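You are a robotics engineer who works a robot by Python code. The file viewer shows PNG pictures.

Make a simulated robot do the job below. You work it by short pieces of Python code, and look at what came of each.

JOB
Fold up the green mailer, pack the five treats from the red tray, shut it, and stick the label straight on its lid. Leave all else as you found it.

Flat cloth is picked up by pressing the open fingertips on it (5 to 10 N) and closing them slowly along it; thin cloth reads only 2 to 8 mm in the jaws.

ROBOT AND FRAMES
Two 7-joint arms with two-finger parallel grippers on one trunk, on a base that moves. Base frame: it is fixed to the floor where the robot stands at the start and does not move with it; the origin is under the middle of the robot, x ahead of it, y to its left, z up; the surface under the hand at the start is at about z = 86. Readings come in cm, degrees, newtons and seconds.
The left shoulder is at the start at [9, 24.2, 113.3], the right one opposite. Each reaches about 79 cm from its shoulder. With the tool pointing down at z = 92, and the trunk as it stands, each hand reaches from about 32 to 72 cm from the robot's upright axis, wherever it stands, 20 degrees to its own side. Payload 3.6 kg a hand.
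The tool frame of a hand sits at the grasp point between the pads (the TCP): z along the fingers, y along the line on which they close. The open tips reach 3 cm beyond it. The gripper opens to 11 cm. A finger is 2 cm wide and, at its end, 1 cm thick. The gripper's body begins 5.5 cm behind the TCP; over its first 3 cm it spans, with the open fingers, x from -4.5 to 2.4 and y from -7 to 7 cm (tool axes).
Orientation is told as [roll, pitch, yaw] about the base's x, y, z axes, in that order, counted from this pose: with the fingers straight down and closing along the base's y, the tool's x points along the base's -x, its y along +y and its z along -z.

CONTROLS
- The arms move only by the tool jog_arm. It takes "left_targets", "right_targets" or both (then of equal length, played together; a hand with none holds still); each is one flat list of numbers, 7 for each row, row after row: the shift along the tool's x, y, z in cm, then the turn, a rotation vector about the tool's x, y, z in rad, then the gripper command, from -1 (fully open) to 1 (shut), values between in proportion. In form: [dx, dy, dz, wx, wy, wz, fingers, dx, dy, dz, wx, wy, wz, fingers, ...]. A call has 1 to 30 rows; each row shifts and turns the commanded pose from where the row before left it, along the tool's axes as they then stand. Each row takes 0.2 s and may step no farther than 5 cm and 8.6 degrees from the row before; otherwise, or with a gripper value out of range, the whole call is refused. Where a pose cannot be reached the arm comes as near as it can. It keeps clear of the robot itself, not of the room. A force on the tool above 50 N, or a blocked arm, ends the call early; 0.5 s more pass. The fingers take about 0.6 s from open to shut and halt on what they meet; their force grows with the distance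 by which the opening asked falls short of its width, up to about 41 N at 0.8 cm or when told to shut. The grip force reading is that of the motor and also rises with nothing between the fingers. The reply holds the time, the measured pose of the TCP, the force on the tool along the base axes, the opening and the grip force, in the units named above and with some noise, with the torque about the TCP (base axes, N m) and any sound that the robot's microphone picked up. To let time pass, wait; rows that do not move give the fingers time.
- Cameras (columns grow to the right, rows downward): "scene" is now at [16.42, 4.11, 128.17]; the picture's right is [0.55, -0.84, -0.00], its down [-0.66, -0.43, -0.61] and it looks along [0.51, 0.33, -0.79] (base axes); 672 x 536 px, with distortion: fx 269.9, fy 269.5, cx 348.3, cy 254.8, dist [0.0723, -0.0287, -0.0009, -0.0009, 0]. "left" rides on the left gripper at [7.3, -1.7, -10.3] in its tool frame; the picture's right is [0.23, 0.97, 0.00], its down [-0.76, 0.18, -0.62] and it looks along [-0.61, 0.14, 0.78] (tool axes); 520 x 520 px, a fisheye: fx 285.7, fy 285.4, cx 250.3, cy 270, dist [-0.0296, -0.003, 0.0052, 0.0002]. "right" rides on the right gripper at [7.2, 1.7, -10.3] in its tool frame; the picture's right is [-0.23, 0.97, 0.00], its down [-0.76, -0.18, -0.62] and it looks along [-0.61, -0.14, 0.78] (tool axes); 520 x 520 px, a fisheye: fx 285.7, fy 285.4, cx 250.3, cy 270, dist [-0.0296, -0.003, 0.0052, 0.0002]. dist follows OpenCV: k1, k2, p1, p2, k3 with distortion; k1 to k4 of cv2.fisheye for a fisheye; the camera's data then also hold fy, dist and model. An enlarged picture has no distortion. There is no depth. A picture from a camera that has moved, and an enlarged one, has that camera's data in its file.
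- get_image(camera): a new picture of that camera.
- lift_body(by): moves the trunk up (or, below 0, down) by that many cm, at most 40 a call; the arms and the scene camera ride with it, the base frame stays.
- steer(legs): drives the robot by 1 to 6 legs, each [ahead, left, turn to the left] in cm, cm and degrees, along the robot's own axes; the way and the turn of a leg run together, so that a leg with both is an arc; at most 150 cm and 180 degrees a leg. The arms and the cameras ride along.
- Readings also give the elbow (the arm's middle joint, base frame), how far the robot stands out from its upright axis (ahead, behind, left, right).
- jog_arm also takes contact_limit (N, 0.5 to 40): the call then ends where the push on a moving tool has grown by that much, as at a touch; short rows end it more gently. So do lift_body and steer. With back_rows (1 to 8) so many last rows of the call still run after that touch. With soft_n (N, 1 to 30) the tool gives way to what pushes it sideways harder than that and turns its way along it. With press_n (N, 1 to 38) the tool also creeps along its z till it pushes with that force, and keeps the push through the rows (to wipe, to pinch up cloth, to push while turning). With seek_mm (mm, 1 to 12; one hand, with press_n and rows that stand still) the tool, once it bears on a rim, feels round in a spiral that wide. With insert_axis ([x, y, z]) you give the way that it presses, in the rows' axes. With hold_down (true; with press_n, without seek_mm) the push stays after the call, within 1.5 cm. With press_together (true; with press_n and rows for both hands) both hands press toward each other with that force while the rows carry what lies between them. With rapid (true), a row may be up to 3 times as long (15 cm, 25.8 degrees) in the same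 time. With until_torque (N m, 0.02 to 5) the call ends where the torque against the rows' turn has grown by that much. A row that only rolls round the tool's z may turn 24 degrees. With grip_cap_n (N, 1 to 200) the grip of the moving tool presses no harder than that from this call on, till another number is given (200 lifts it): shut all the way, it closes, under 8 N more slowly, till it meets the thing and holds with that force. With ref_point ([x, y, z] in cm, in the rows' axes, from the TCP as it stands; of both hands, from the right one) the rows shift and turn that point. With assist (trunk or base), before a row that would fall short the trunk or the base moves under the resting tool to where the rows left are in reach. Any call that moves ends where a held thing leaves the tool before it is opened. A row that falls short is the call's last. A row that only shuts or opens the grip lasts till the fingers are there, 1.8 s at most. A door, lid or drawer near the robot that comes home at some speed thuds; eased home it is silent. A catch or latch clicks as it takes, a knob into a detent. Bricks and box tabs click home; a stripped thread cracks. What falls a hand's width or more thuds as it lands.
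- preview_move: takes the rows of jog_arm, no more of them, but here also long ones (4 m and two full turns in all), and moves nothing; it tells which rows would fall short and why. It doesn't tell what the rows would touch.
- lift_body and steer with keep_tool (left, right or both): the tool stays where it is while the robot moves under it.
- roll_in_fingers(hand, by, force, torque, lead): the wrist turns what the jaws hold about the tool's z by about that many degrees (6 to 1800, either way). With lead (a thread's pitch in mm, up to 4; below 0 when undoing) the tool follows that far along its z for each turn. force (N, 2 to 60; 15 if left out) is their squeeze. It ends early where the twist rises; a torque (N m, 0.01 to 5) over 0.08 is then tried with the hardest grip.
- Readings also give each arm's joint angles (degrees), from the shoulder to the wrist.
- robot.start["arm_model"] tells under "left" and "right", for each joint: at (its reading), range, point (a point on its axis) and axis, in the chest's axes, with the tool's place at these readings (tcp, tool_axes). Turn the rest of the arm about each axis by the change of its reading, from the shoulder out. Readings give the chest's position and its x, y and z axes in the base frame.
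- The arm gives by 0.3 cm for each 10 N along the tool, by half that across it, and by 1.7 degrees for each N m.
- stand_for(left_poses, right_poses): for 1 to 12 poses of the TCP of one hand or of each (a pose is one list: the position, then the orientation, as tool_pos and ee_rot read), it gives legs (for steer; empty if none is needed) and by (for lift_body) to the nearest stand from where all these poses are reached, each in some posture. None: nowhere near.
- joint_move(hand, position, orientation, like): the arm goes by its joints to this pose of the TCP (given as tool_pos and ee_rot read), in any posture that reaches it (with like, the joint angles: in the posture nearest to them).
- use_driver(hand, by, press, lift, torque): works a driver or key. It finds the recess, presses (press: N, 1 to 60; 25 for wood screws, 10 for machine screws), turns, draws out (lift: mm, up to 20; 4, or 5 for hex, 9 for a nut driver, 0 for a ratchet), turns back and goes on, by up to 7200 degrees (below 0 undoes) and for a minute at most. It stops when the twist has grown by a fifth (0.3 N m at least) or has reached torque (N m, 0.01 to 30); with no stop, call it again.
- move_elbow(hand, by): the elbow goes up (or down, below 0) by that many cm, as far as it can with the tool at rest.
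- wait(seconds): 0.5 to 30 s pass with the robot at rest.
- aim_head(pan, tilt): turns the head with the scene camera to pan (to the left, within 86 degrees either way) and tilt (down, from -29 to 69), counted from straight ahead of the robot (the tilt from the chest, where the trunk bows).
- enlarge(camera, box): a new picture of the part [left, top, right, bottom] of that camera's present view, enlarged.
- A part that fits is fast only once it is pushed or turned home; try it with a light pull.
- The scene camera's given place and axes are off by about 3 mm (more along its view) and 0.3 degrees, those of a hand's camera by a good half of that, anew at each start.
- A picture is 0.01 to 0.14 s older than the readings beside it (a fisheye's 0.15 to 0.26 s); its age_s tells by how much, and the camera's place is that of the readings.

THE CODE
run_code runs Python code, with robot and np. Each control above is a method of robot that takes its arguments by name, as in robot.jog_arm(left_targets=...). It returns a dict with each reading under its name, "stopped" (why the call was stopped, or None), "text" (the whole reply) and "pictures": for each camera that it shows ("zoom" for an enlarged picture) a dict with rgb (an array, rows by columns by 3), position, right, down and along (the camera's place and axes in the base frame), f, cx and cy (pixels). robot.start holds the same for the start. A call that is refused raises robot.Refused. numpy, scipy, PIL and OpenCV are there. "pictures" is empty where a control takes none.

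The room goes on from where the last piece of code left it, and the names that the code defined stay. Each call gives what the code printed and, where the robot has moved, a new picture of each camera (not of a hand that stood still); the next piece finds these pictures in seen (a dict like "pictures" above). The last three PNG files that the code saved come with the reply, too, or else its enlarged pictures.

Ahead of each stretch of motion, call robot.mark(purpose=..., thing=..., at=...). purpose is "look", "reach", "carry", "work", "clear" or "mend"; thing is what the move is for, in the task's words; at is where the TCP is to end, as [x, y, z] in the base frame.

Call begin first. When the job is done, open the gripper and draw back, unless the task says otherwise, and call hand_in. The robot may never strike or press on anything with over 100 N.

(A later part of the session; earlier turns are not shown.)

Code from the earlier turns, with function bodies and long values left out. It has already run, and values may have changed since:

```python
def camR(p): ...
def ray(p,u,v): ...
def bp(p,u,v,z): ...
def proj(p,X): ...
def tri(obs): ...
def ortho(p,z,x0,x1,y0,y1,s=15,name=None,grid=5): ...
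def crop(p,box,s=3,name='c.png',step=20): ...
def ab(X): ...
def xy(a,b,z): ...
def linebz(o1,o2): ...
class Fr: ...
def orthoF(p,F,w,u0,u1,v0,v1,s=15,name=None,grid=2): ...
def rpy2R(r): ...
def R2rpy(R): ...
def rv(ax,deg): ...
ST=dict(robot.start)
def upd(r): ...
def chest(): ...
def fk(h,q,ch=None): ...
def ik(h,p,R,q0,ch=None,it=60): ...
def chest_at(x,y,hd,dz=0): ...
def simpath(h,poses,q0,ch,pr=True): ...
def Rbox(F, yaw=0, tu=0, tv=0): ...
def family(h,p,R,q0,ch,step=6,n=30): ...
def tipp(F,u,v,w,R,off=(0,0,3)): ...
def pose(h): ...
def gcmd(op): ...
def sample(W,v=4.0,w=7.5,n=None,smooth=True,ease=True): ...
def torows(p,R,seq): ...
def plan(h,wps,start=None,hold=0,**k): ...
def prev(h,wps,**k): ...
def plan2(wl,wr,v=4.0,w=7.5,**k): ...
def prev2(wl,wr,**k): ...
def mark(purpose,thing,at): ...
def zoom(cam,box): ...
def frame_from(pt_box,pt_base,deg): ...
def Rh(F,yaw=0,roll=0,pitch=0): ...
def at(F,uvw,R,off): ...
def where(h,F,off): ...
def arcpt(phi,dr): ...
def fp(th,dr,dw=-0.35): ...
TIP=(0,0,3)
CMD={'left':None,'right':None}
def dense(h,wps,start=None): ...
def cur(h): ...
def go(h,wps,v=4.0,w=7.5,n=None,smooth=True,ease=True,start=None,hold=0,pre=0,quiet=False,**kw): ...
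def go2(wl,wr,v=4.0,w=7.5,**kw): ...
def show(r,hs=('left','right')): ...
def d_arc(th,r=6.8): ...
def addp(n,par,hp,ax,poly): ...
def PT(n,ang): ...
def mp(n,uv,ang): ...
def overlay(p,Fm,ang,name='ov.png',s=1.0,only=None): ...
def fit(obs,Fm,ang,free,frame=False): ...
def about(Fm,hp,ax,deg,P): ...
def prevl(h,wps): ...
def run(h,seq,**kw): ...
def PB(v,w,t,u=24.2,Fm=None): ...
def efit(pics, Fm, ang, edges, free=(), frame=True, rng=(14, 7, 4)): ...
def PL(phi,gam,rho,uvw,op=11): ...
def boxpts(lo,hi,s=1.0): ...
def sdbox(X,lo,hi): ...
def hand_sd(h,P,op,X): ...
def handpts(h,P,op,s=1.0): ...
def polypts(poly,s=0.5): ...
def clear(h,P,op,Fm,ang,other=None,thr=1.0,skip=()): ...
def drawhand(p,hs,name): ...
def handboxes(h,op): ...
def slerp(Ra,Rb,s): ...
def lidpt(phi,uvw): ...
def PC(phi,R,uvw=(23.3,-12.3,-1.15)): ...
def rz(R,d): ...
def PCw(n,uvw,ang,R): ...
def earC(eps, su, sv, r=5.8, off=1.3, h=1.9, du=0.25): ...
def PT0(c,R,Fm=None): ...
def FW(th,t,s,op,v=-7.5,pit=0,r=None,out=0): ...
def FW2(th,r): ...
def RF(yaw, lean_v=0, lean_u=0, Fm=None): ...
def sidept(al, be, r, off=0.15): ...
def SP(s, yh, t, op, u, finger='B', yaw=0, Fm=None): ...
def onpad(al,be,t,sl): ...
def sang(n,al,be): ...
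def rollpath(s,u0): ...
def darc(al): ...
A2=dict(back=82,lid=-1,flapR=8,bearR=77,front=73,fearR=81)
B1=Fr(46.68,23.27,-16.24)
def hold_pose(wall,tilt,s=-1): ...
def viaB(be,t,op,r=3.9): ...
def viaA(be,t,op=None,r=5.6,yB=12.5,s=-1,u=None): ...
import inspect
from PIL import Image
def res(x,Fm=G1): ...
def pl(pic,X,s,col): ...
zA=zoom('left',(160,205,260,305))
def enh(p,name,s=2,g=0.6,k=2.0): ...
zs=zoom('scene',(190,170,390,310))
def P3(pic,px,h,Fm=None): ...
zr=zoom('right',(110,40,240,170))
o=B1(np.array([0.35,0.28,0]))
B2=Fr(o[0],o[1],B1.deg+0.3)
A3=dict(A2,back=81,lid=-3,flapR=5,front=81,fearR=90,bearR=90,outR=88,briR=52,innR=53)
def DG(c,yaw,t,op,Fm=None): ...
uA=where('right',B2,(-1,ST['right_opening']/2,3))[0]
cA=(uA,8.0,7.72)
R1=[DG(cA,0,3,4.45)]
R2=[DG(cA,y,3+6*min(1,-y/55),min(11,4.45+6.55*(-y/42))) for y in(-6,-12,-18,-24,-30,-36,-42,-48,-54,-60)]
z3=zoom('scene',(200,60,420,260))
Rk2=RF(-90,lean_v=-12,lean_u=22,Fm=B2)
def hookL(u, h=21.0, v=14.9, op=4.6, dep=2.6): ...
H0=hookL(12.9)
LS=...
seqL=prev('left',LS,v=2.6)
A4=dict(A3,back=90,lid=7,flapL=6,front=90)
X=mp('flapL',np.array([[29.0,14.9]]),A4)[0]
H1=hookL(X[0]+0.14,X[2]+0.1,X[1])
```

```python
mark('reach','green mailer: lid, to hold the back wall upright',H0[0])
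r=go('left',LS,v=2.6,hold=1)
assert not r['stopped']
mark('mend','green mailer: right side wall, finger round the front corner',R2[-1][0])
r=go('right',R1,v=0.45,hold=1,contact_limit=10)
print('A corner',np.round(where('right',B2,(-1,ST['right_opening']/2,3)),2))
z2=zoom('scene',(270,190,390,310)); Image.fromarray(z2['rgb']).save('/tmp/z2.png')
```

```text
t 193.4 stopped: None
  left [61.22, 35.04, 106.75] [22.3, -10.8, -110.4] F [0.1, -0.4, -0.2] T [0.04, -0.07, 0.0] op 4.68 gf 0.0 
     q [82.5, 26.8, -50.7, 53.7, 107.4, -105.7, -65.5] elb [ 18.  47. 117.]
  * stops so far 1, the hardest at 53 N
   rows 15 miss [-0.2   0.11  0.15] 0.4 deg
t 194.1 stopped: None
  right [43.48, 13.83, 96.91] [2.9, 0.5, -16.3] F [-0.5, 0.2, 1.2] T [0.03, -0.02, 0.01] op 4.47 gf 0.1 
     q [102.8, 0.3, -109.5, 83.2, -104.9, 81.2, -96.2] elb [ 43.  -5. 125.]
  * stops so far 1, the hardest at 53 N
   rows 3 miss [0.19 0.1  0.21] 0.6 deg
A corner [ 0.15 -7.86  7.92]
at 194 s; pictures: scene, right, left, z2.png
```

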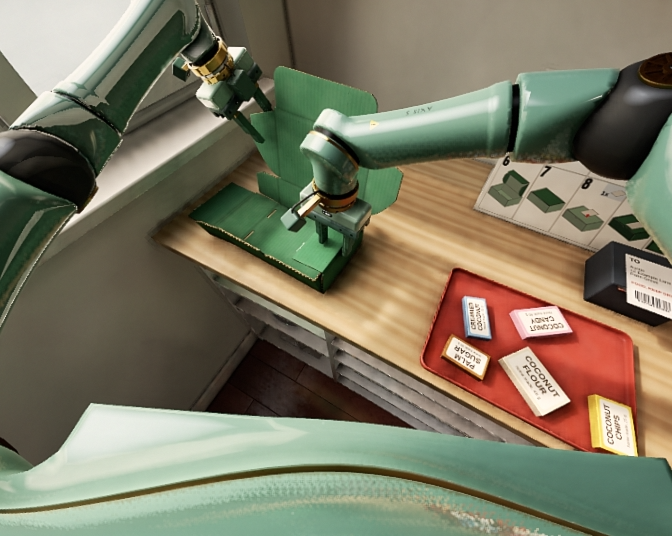

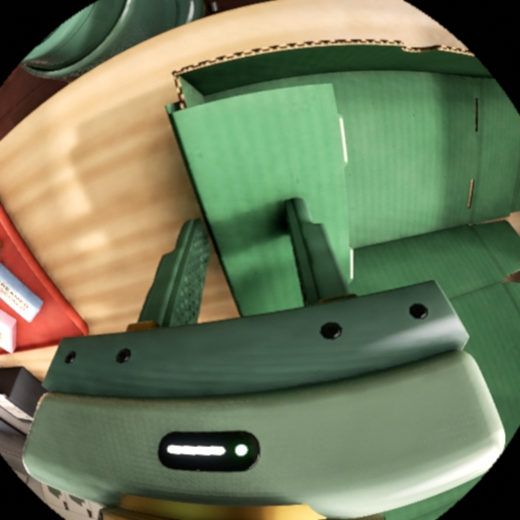

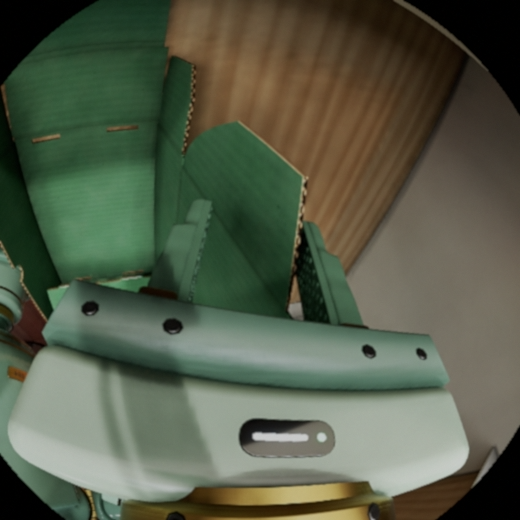

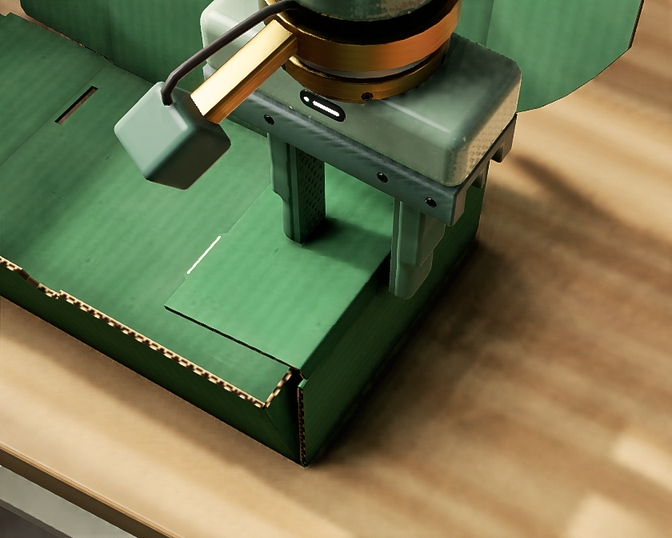

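```python
zr=zoom('right',(140,50,270,180)); zs=zoom('scene',(290,245,350,305))
Image.fromarray(zr['rgb']).resize((1040,1040),Image.BICUBIC).save('/tmp/z1.png'); Image.fromarray(zs['rgb']).save('/tmp/z2.png')
z3=zoom('scene',(180,150,380,310)); overlay(z3,B2,A3,'/tmp/o3.png',1.8)
```

```text
at 194 s; pictures: z1.png, z2.png, o3.png
```

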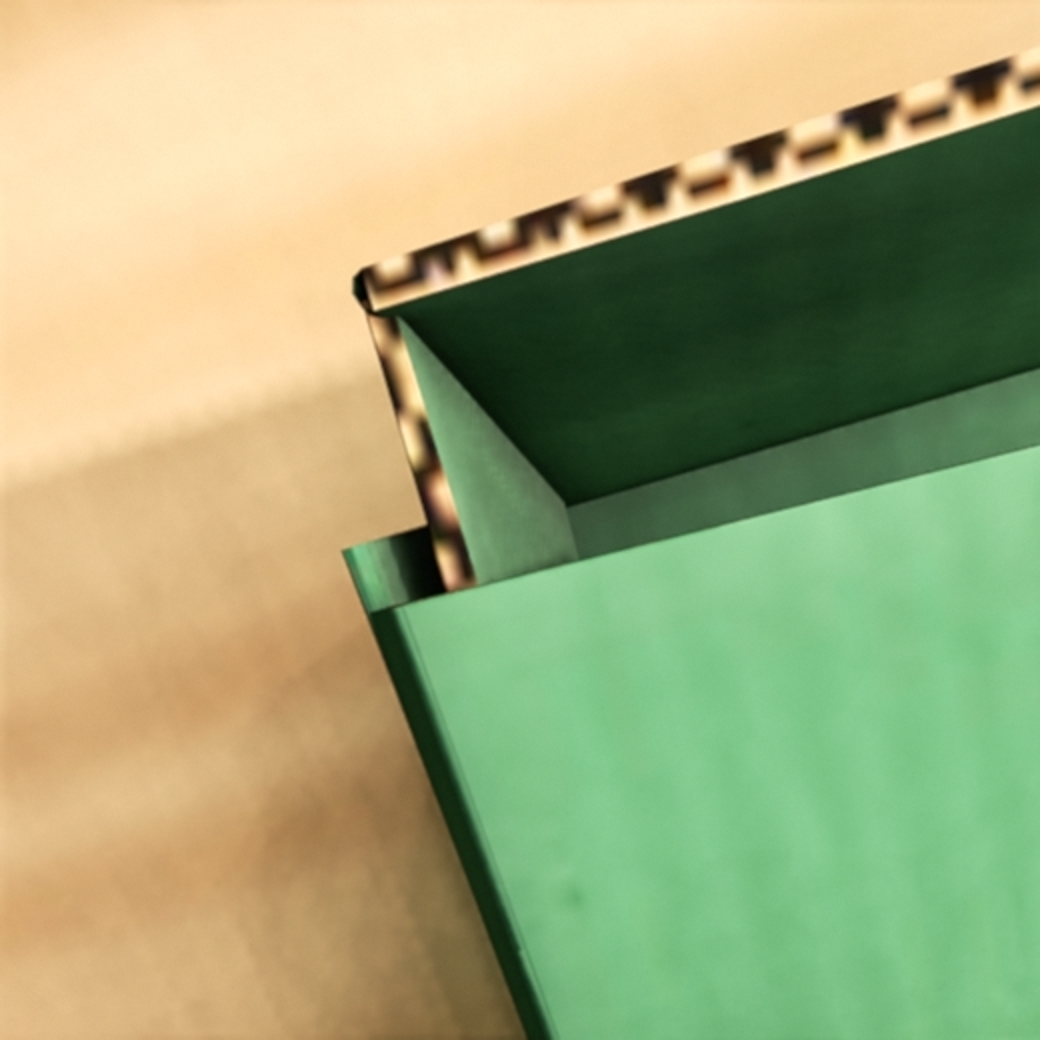

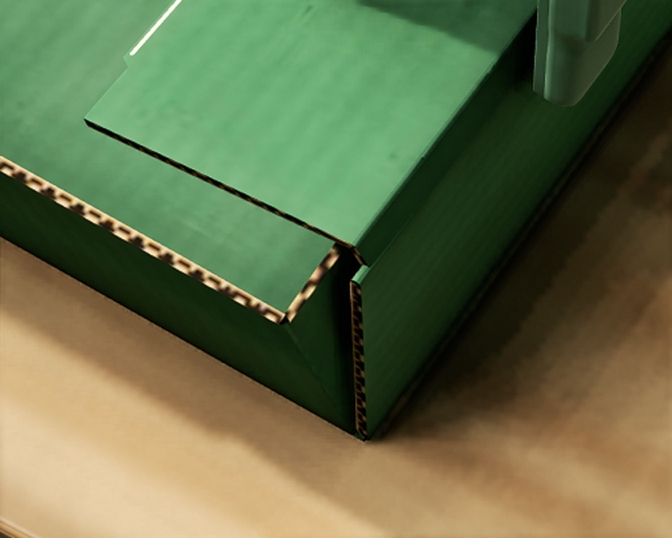

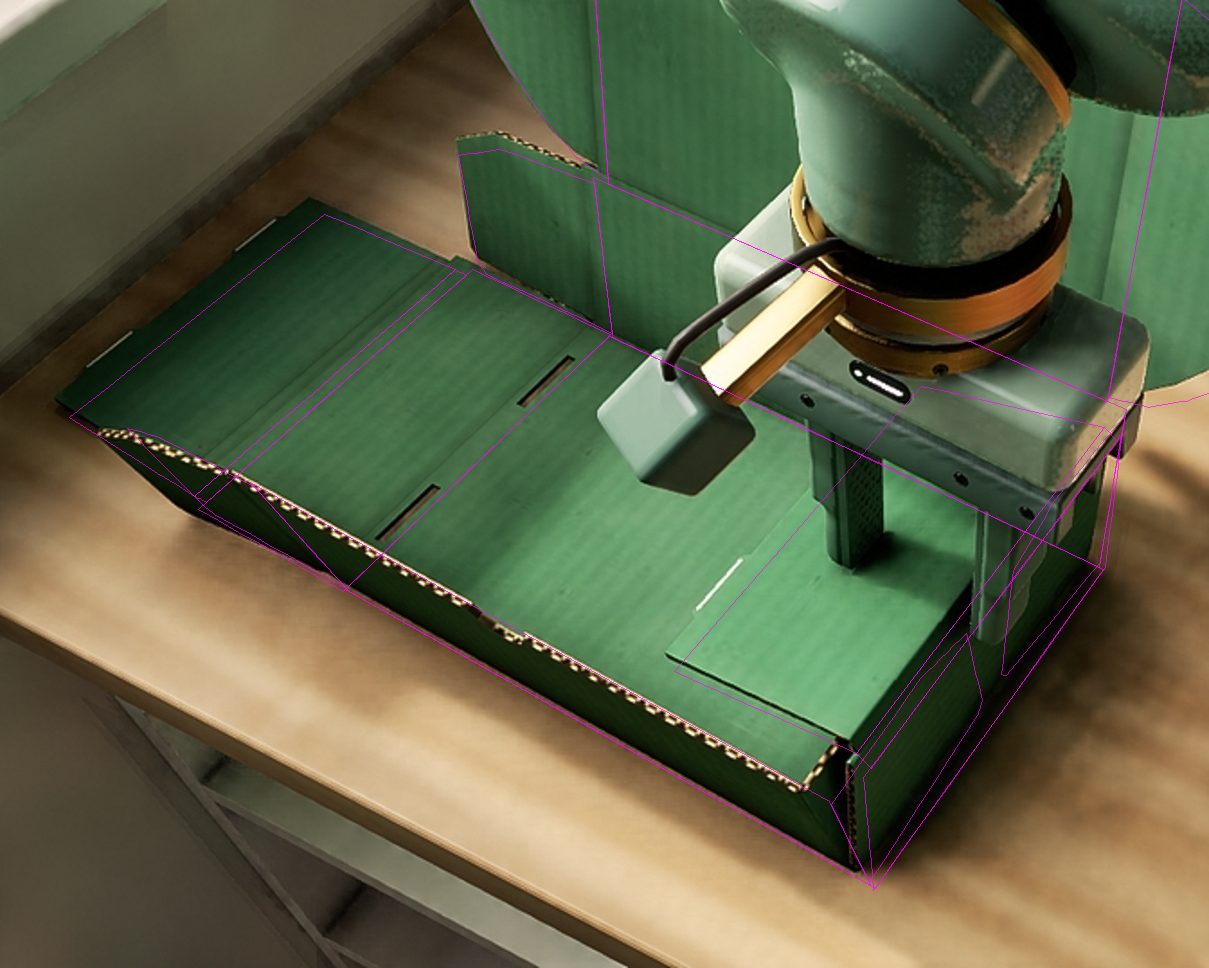

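```python
def T2(L,Fm=None):
    X=tri(L); X=X[0] if isinstance(X,tuple) else X; return np.round((Fm or B2).inv(X),2)
print('front top',T2([(zr,183,146),(zs,286,320)]),'outer top',T2([(zr,172,275),(zs,362,280)]),'apex',T2([(zr,204,302),(zs,353,248)]))
print('bottom corner scene',np.round(P3(zs,(366,439),0.1,B2),2),'inner bottom right cam',np.round(P3(zr,(283,253),0.3,B2),2))
print('slots scene',np.round(P3(z3,(571/1.8,358/1.8),0.28,B2),2),np.round(P3(z3,(381/1.8,540/1.8),0.28,B2),2),'BR bottom',np.round(P3(z3,(1087/1.8,560/1.8),0.1,B2),2))
```

```text
front top [ -9.49 -11.3    8.46] outer top [ -8.1  -12.1    8.61] apex [ -7.72 -11.69   8.97]
bottom corner scene [ -7.64 -11.27   0.1 ] inner bottom right cam [ -8.03 -11.27   0.3 ]
slots scene [ 5.98 12.57  0.28] [-5.46 12.56  0.28] BR bottom [  8.  -11.4   0.1]
at 194 s; pictures: none, as the robot has not moved
```

```python
o=B2(np.array([0.0,0.7,0])); B3=Fr(o[0],o[1],B2.deg)
CMD['right']=None
c=where('right',B3,(-1,ST['right_opening']/2,3)); cA=(c[0],-c[1],c[2]); print(np.round(cA,2))
R2=[DG(cA,y,3+6*min(1,-y/55),min(11,4.47+6.53*(-y/42)),B3) for y in(-6,-12,-18,-24,-30,-36,-42,-48,-54,-61)]
mark('mend','green mailer: right side wall, finger round the front corner',R2[-1][0])
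r=go('right',R2,v=1.0,w=4.2,pre=3,hold=1,press_n=4)
print('A corner',np.round(where('right',B3,(-1,ST['right_opening']/2,3)),2),'B centre',np.round(where('right',B3,(0,-ST['right_opening']/2,3)),2))
z2=zoom('scene',(270,200,390,320)); Image.fromarray(z2['rgb']).save('/tmp/z2.png')
z1=zoom('right',(60,110,380,430)); Image.fromarray(z1['rgb']).resize((1040,1040),Image.BICUBIC).save('/tmp/z1.png')
```

```text
[0.15 8.56 7.92]
t 198.6 stopped: None
  right [38.95, 15.64, 95.58] [9.5, -0.5, -76.8] F [-0.8, -0.4, 2.3] T [0.01, -0.13, -0.01] op 10.81 gf 0.6 
     q [100.1, -4.2, -107.9, 91.2, -121.9, 86.5, -20.9] elb [ 42.  -3. 123.]
  * stops so far 1, the hardest at 53 N
   rows 21 miss [-0.16  0.15 -0.54] 0.7 deg
A corner [-0.1  -8.49  7.42] B centre [ -9.9  -12.82   5.63]
at 199 s; pictures: scene, right, z2.png, z1.png
```

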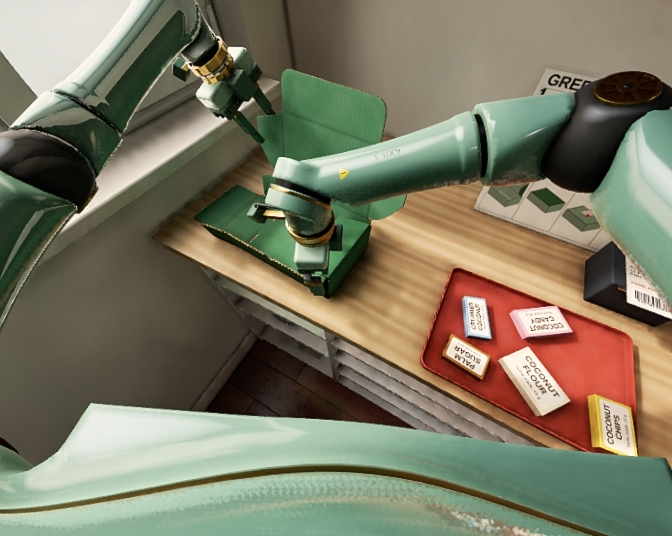

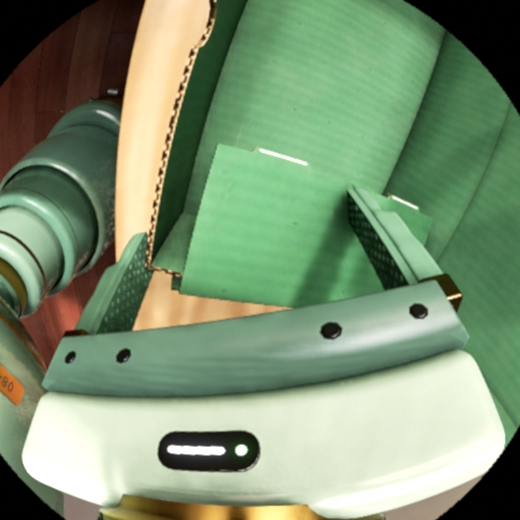

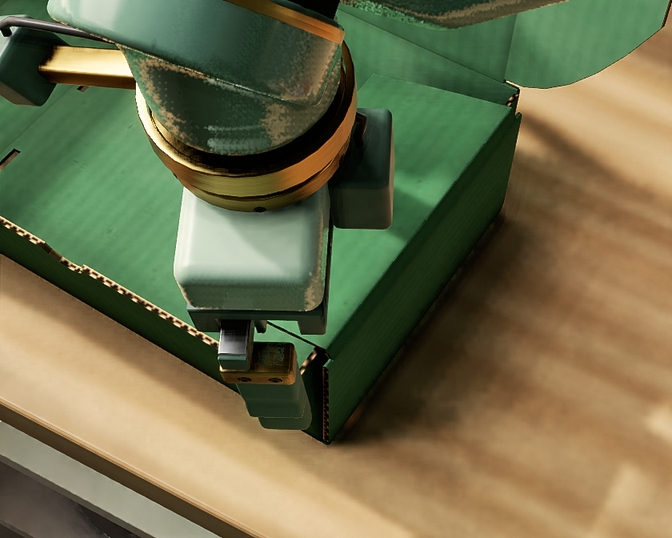

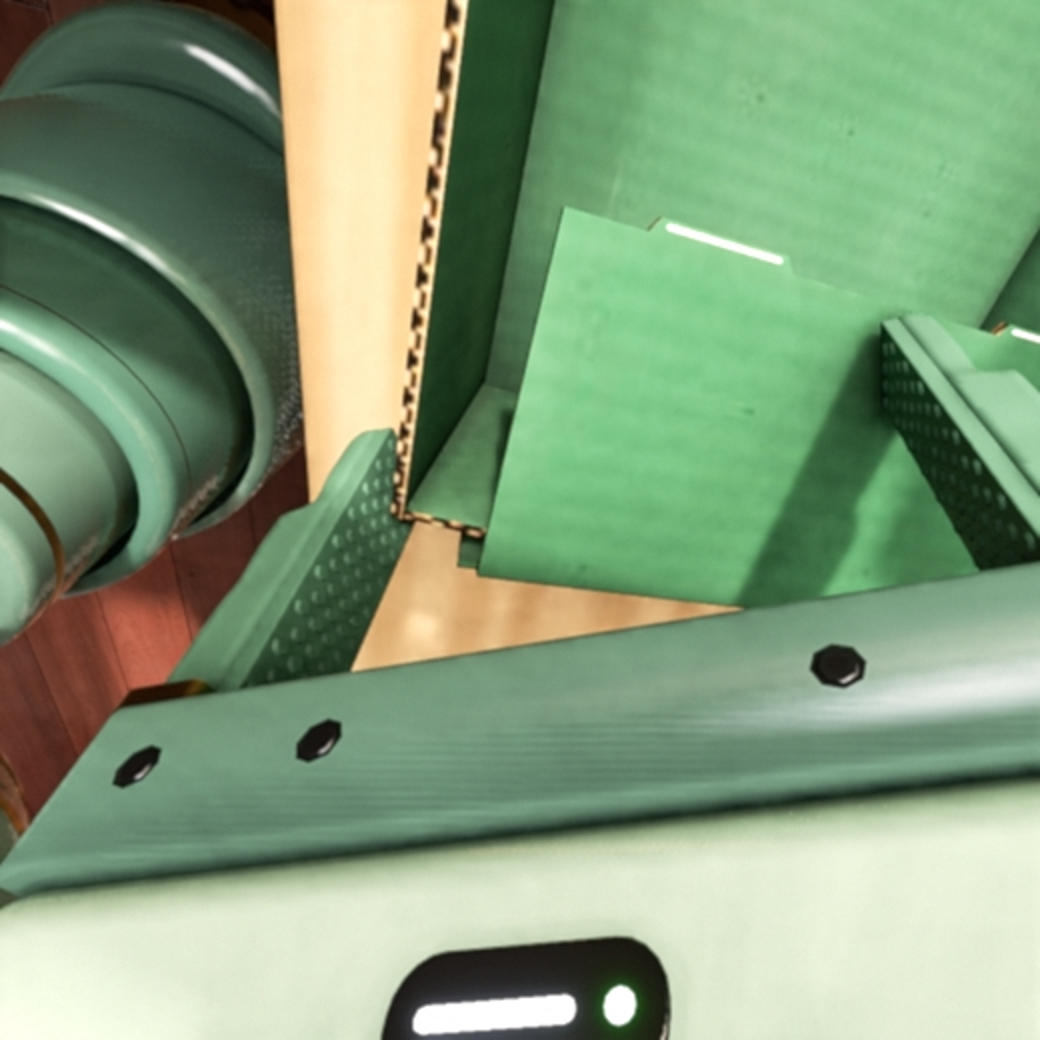

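```python
zs=z2; zr=z1
print('outer top',T2([(zr,229,283),(zs,329,361)],B3),'apex F',T2([(zr,239,287),(zs,325,350)],B3))
print('scene FR bottom',np.round(P3(zs,(329,444),0.1,B3),2),'BR bottom',np.round(P3(zs,(505,213),0.1,B3),2),'outer top F',np.round(P3(zs,(329,361),8.0,B3),2),'outer top B',np.round(P3(zs,(521,115),8.0,B3),2))
for nm,px,h in[('front top outer',(395,518),7.6),('outer top F',(458,566),8.0),('apex F',(478,574),8.5),('inner bottom',(487,383),0.3),('end F',(565,208),6.4),('front top far',(447,0),7.6),('base edge far',(553,0),0.3),('tab',(664,218),6.3),('apex far',(745,607),8.5)]:
    print('right',nm,np.round(P3(zr,(px[0]/2,px[1]/2),h,B3),2))
p,R=pose('right'); op=ST['right_opening']
for nm,q,px in[('B front tip',(1,-op/2,3),(393,430)),('A front tip',(1,op/2,3),(882,325))]:
    X=B3.inv(p+R@np.array(q)); print(nm,np.round(X,2),'seen at',np.round(P3(zr,(px[0]/2,px[1]/2),X[2],B3),2))
z3=zoom('scene',(180,60,420,310)); overlay(z3,B3,A3,'/tmp/o3.png',1.8)
pl_=robot.get_image(camera='left')['pictures']['left']; Image.fromarray(pl_['rgb']).save('/tmp/o1.png')
```

```text
outer top [ -8.55 -14.11   8.42] apex F [ -8.25 -13.88   8.8 ]
scene FR bottom [ -8.06 -13.56   0.1 ] BR bottom [  7.63 -14.12   0.1 ] outer top F [ -7.94 -14.04   8.  ] outer top B [  7.6  -14.45   8.  ]
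right front top outer [-10.38 -13.39   7.6 ]
right outer top F [ -8.92 -14.24   8.  ]
right apex F [ -8.48 -13.99   8.5 ]
right inner bottom [ -8.62 -13.18   0.3 ]
right end F [-7.91 -6.55  6.4 ]
right front top far [-10.23  -4.05   7.6 ]
right base edge far [-8.45 -3.31  0.3 ]
right tab [-5.98 -6.28  6.3 ]
right apex far [ -1.83 -14.21   8.5 ]
B front tip [-10.38 -11.95   5.62] seen at [-10.75 -12.33   5.62]
A front tip [-1.08 -6.74  7.4 ] seen at [-1.11 -6.99  7.4 ]
at 199 s; pictures: o3.png, o1.png
```

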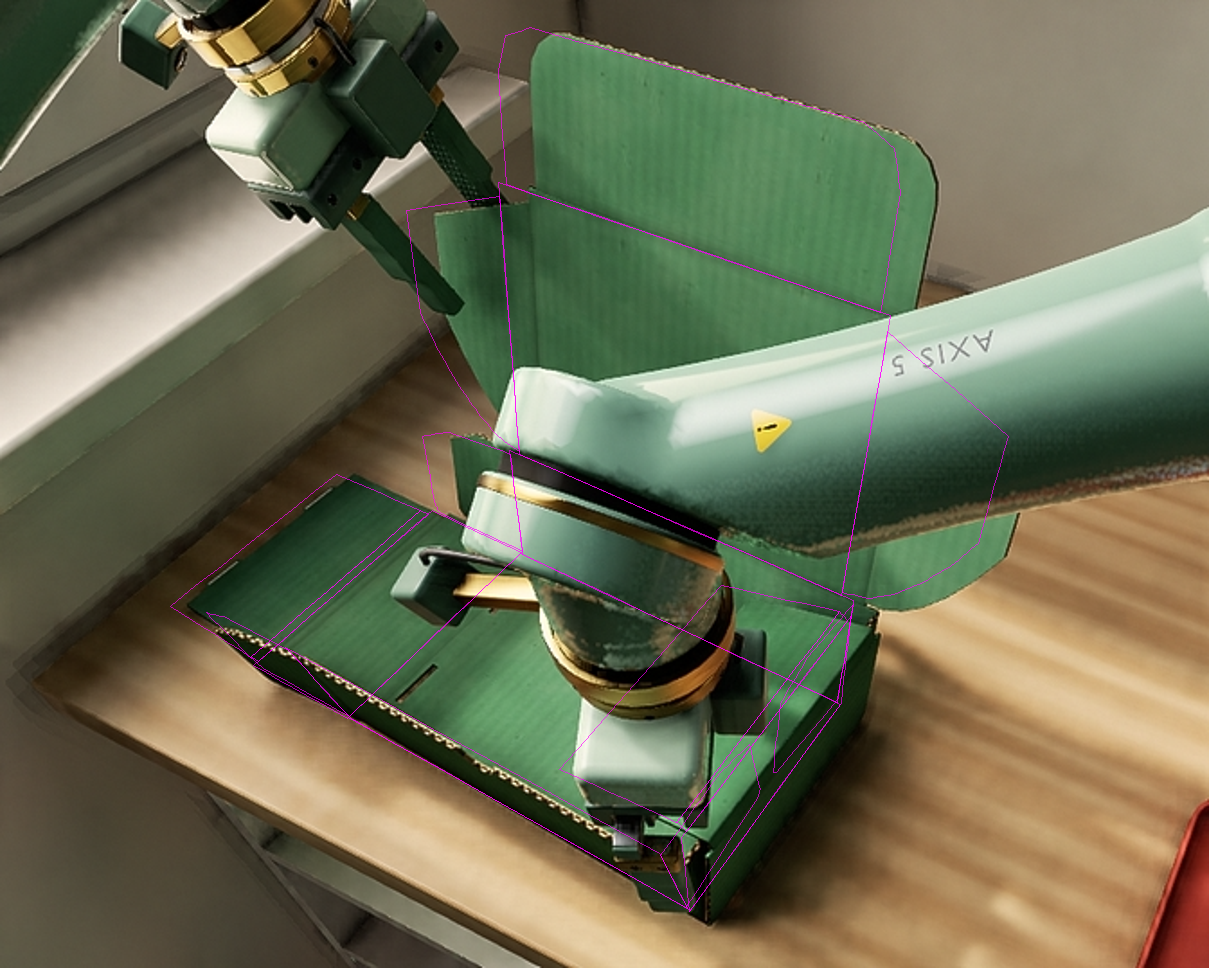

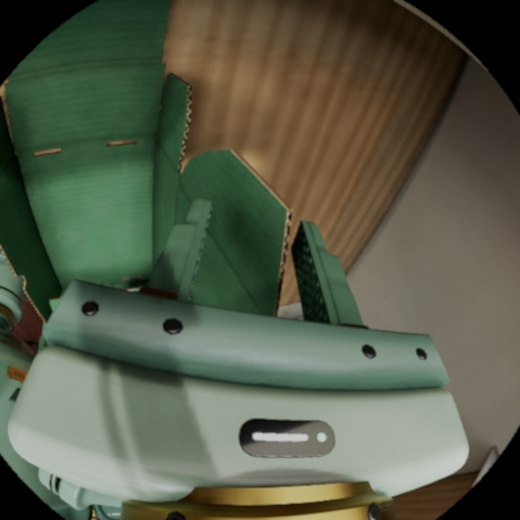

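```python
def frame_pt(Fold,p_old,p_new,ddeg):
    G=Fr(0,0,Fold.deg+ddeg); o=Fold(np.array([*p_old,0.0]))-G.R@np.array([*p_new,0.0]); return Fr(o[0],o[1],G.deg)
B4=frame_pt(B3,(-8.45,-13.5),(-7.9,-12.29),-1.3)
CMD['right']=None; CMD['left']=None
c=where('right',B4,(-1,ST['right_opening']/2,3)); print('A corner in B4',np.round(c,2))
def DGC(y,h,yaw,t,lat=-0.1,slack=0.05,Fm=None,cn=(-7.9,12.29)):
    # A's back corner at (.,y,h); B's pad on the box's front right corner
    a=np.radians(-yaw); yc=y-np.sin(a); dy=cn[1]-yc; du=(lat+dy*np.sin(a))/np.cos(a)
    dist=du*np.sin(a)+dy*np.cos(a); uc=cn[0]+du
    return DG((uc+np.cos(a),y,h),yaw,t,(dist+slack)/np.cos(np.radians(t)),Fm or B4)
yA=-c[1]-0.45
for yaw in(-50,-51,-52,-53):
    w=DGC(yA,c[2],yaw,9); print(yaw,np.round(B4.inv(w[0]+w[1]@np.array([-1,w[2]/2,3])),2),round(w[2],2))
X=mp('flapL',np.array([[29.0,14.9]]),A4)[0]
Rk2=RF(-90,lean_v=-12,lean_u=22,Fm=B4)
H1=(at(B4,(X[0]+0.14,X[1],X[2]+0.1),Rk2,(0,4.6/2,3-2.6)),Rk2,4.6); print(np.round(B4.inv(H1[0]),2),np.round(B4.inv(pose('left')[0]),2))
```

```text
A corner in B4 [ 0.33 -7.09  7.42]
-50 [ 0.23 -6.64  7.42] 10.03
-51 [ 0.51 -6.64  7.42] 10.26
-52 [ 0.79 -6.64  7.42] 10.51
-53 [ 1.09 -6.64  7.42] 10.76
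[ 3.76 14.96 20.75] [10.32 15.93 20.68]
at 199 s; pictures: none, as the robot has not moved
```

```python
Ra=DG((0.33,6.95,7.42),-56.5,9,10.25,B4); Rb=DGC(6.64,7.42,-50.4,9)
mark('work','green mailer: front and back walls upright',Rb[0])
r=go('right',[Ra,Rb],v=0.3,w=1.8,hold=1,contact_limit=10)
mark('work','green mailer: back wall upright',H1[0])
r=go('left',[H1],v=0.9,hold=2); show(r,('right',))
zs=zoom('scene',(270,200,390,320)); Image.fromarray(zs['rgb']).save('/tmp/z2.png')
zr=zoom('right',(60,110,380,430)); Image.fromarray(zr['rgb']).resize((1040,1040),Image.BICUBIC).save('/tmp/z1.png')
z3=zoom('scene',(180,60,420,310)); overlay(z3,B4,dict(A4,outR=90),'/tmp/o3.png',1.8)
```

```text
t 200.5 stopped: None
  right [39.67, 15.17, 95.63] [8.9, 0.2, -67.7] F [-0.9, -0.5, 1.7] T [-0.03, -0.02, -0.06] op 10.21 gf 0.4 
     q [100.4, -2.0, -108.1, 92.1, -120.2, 83.5, -30.3] elb [ 42.  -4. 124.]
  * stops so far 1, the hardest at 53 N
   rows 9 miss [ 0.11 -0.08 -0.06] 0.2 deg
t 203.0 stopped: None
  left [54.73, 36.07, 106.76] [22.5, -11.3, -111.8] F [1.0, -0.6, 1.2] T [0.01, -0.02, -0.01] op 4.69 gf 0.2 
     q [75.7, 40.3, -49.9, 77.5, 114.1, -107.8, -55.8] elb [ 11.  51. 115.]
  * left_mean force [1.03, 0.04, 1.11]
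  * right_mean force [-0.78, -0.3, 0.66]
  * stops so far 1, the hardest at 53 N
   rows 12 miss [ 0.07  0.04 -0.09] 0.2 deg
t 203.0 stopped: None
  right [39.62, 15.17, 95.61] [8.9, 0.1, -67.4] F [-1.6, -0.1, 0.5] T [0.01, -0.02, 0.07] op 10.21 gf 0.0 
     q [100.4, -1.9, -108.1, 92.2, -120.1, 83.4, -30.4] elb [ 42.  -4. 124.]
  * left_mean force [1.03, 0.04, 1.11]
  * right_mean force [-0.78, -0.3, 0.66]
  * stops so far 1, the hardest at 53 N
at 203 s; pictures: scene, right, left, z2.png, z1.png, o3.png
```

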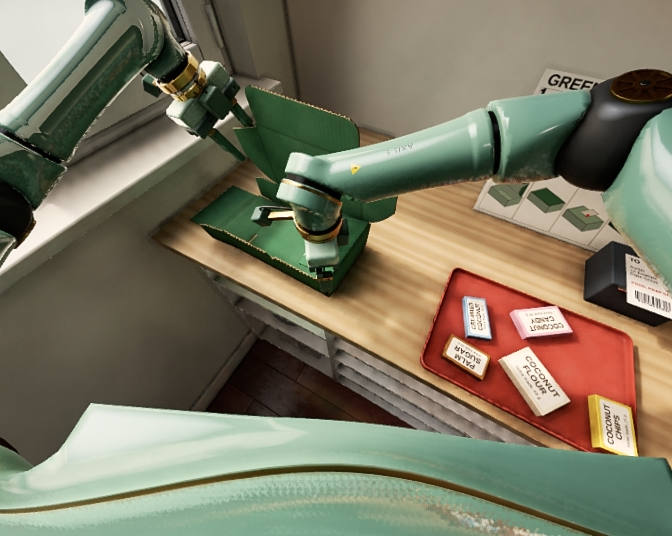

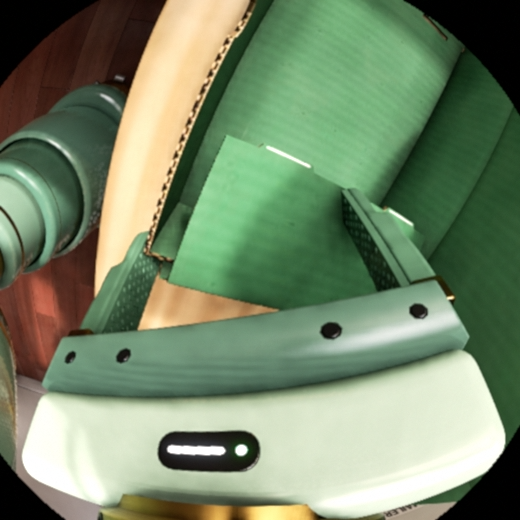

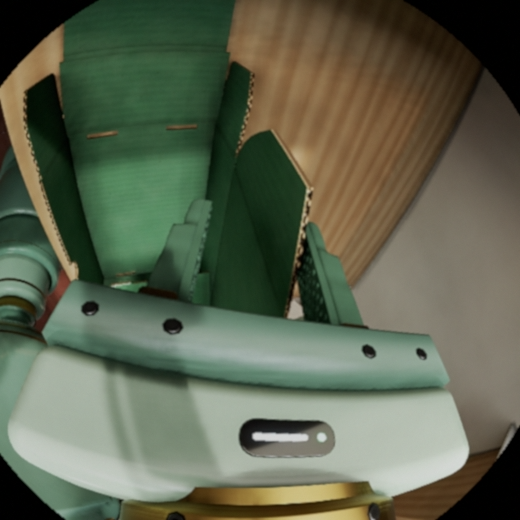

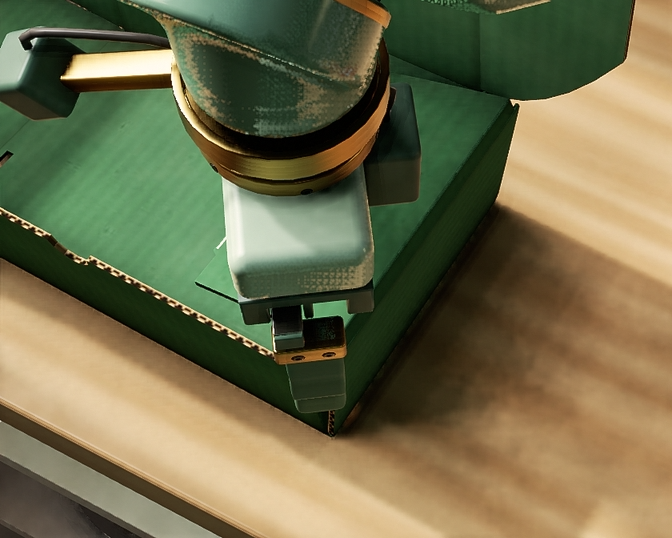

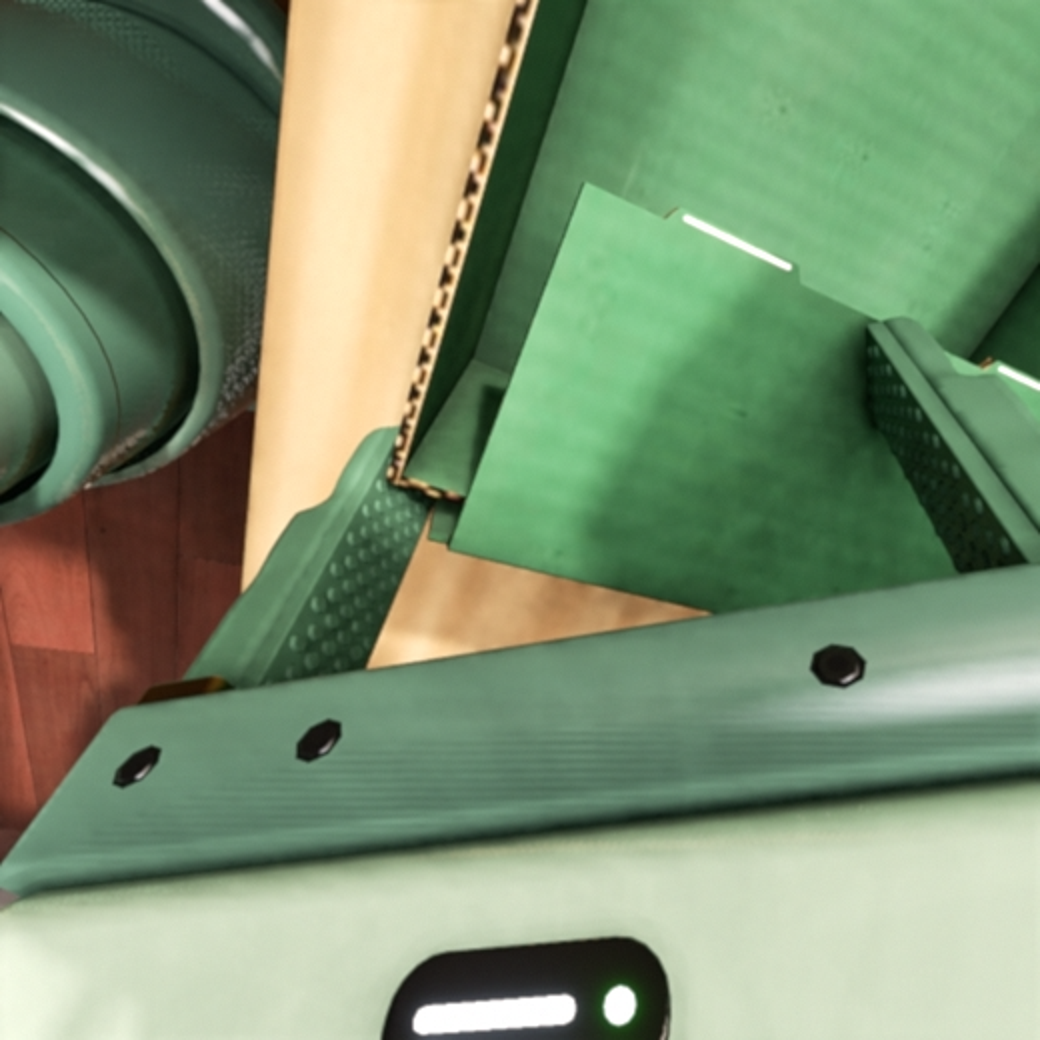

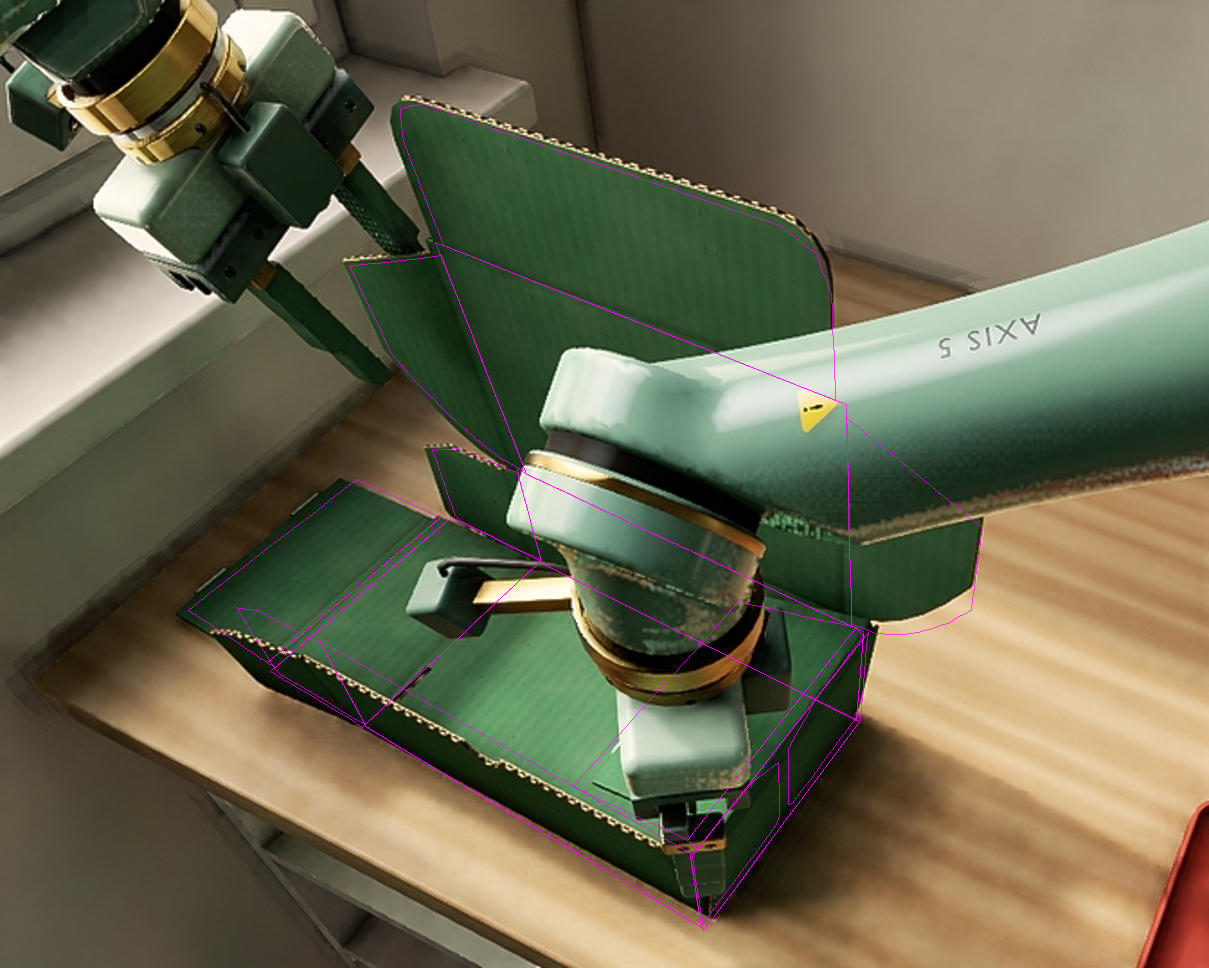

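```python
print('scene FR bottom',np.round(P3(zs,(333,436),0.1,B4),2),'BR bottom',np.round(P3(zs,(497,202),0.1,B4),2),'outer top B',np.round(P3(zs,(519,104),8.0,B4),2),'front top mid',np.round(P3(zs,(200,320),7.6,B4),2))
for nm,px,h in[('front top outer',(388,484),7.6),('outer top F',(427,540),8.0),('apex F',(448,549),8.5),('inner bottom',(473,357),0.3),('end F',(584,183),6.9),('front top far',(516,0),7.6),('base edge far',(587,0),0.3),('end mid',(865,316),6.9),('apex far',(708,612),8.5)]:
    print('right',nm,np.round(P3(zr,(px[0]/2,px[1]/2),h,B4),2))
p,R=pose('right'); op=ST['right_opening']
for nm,q,px in[('B front tip',(1,-op/2,3),(399,428)),('A front tip',(1,op/2,3),(867,324))]:
    X=B4.inv(p+R@np.array(q)); print(nm,np.round(X,2),'seen at',np.round(P3(zr,(px[0]/2,px[1]/2),X[2],B4),2))
for nm,q in[('B back tip',(-1,-op/2,3)),('A back tip',(-1,op/2,3))]: print(nm,np.round(B4.inv(p+R@np.array(q)),2))
zq=zoom('right',(125,205,225,305)); enh(zq,'/tmp/z1.png',k=1.3,g=0.8)
```

```text
scene FR bottom [ -7.08 -12.24   0.1 ] BR bottom [  8.59 -11.81   0.1 ] outer top B [  8.71 -12.44   8.  ] front top mid [-8.47 -7.    7.6 ]
right front top outer [ -8.96 -12.35   7.6 ]
right outer top F [ -7.85 -13.21   8.  ]
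right apex F [ -7.43 -12.91   8.5 ]
right inner bottom [ -7.68 -11.95   0.3 ]
right end F [-7.4  -5.38  6.9 ]
right front top far [-9.35 -3.52  7.6 ]
right base edge far [-8.01 -2.53  0.3 ]
right end mid [-0.93 -5.16  6.9 ]
right apex far [ -0.96 -12.72   8.5 ]
B front tip [ -8.59 -11.58   5.76] seen at [ -9.08 -12.02   5.76]
A front tip [-0.84 -5.12  7.34] seen at [-1.05 -5.24  7.34]
B back tip [ -7.31 -13.11   5.75]
A back tip [ 0.44 -6.65  7.33]
at 203 s; pictures: z1.png
```

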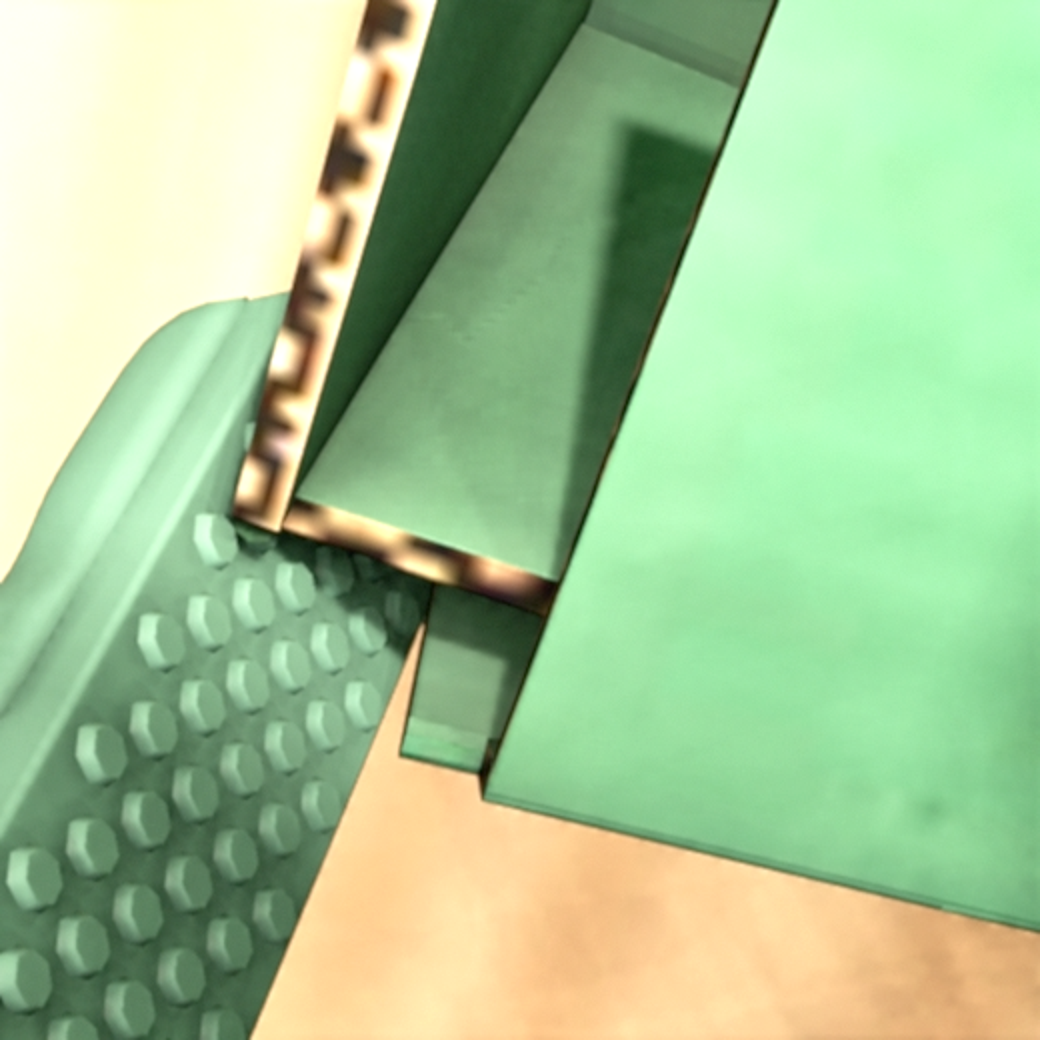

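```python
B5=frame_pt(B4,(-7.42,-12.15),(-7.9,-12.29),2.1)
CMD['right']=None
c=where('right',B5,(-1,ST['right_opening']/2,3)); b=where('right',B5,(0,-ST['right_opening']/2,3)); print('A',np.round(c,2),'B',np.round(b,2))
S1=[DGC(7.9,7.48,-51,9.5,lat=-0.1,slack=0.6,Fm=B5),DGC(8.6,7.6,-49.5,10,lat=-0.1,slack=0.35,Fm=B5),DGC(8.9,7.62,-48,10,lat=-0.1,slack=-0.05,Fm=B5)]
for w in S1: print(np.round(B5.inv(w[0]+w[1]@np.array([-1,w[2]/2,3])),2),np.round(B5.inv(w[0]+w[1]@np.array([0,-w[2]/2,3])),2),round(w[2],2))
mark('work','green mailer: right side wall, front wall upright',S1[-1][0])
r=go('right',S1,n=10,hold=2,contact_limit=8)
print('A',np.round(where('right',B5,(-1,ST['right_opening']/2,3)),2),'B',np.round(where('right',B5,(0,-ST['right_opening']/2,3)),2))
zs=zoom('scene',(270,200,390,320)); Image.fromarray(zs['rgb']).save('/tmp/z2.png')
zr=zoom('right',(60,110,380,430)); Image.fromarray(zr['rgb']).resize((1040,1040),Image.BICUBIC).save('/tmp/z1.png')
```

```text
A [ 0.15 -7.08  7.33] B [ -8.44 -12.47   5.76]
[-1.05 -7.9   7.48] [ -8.43 -12.59   6.03] 8.81
[-2.19 -8.6   7.6 ] [ -8.23 -12.44   6.35] 7.19
[-2.79 -8.9   7.62] [ -7.93 -12.18   6.56] 6.11
t 206.1 stopped: None
  right [38.09, 14.74, 96.13] [10.0, 0.3, -63.3] F [-0.9, -0.1, 2.0] T [-0.02, -0.02, -0.01] op 6.1 gf 0.4 
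     q [101.5, -1.0, -108.1, 97.1, -121.5, 82.6, -29.8] elb [ 43.  -5. 124.]
  * left_mean force [0.32, 0.05, 0.05]
  * right_mean force [-0.11, -0.39, 1.44]
  * stops so far 1, the hardest at 53 N
   rows 12 miss [-0.08  0.06 -0.01] 0.3 deg
A [-2.89 -8.87  7.6 ] B [ -8.04 -12.12   6.55]
at 206 s; pictures: scene, right, z2.png, z1.png
```

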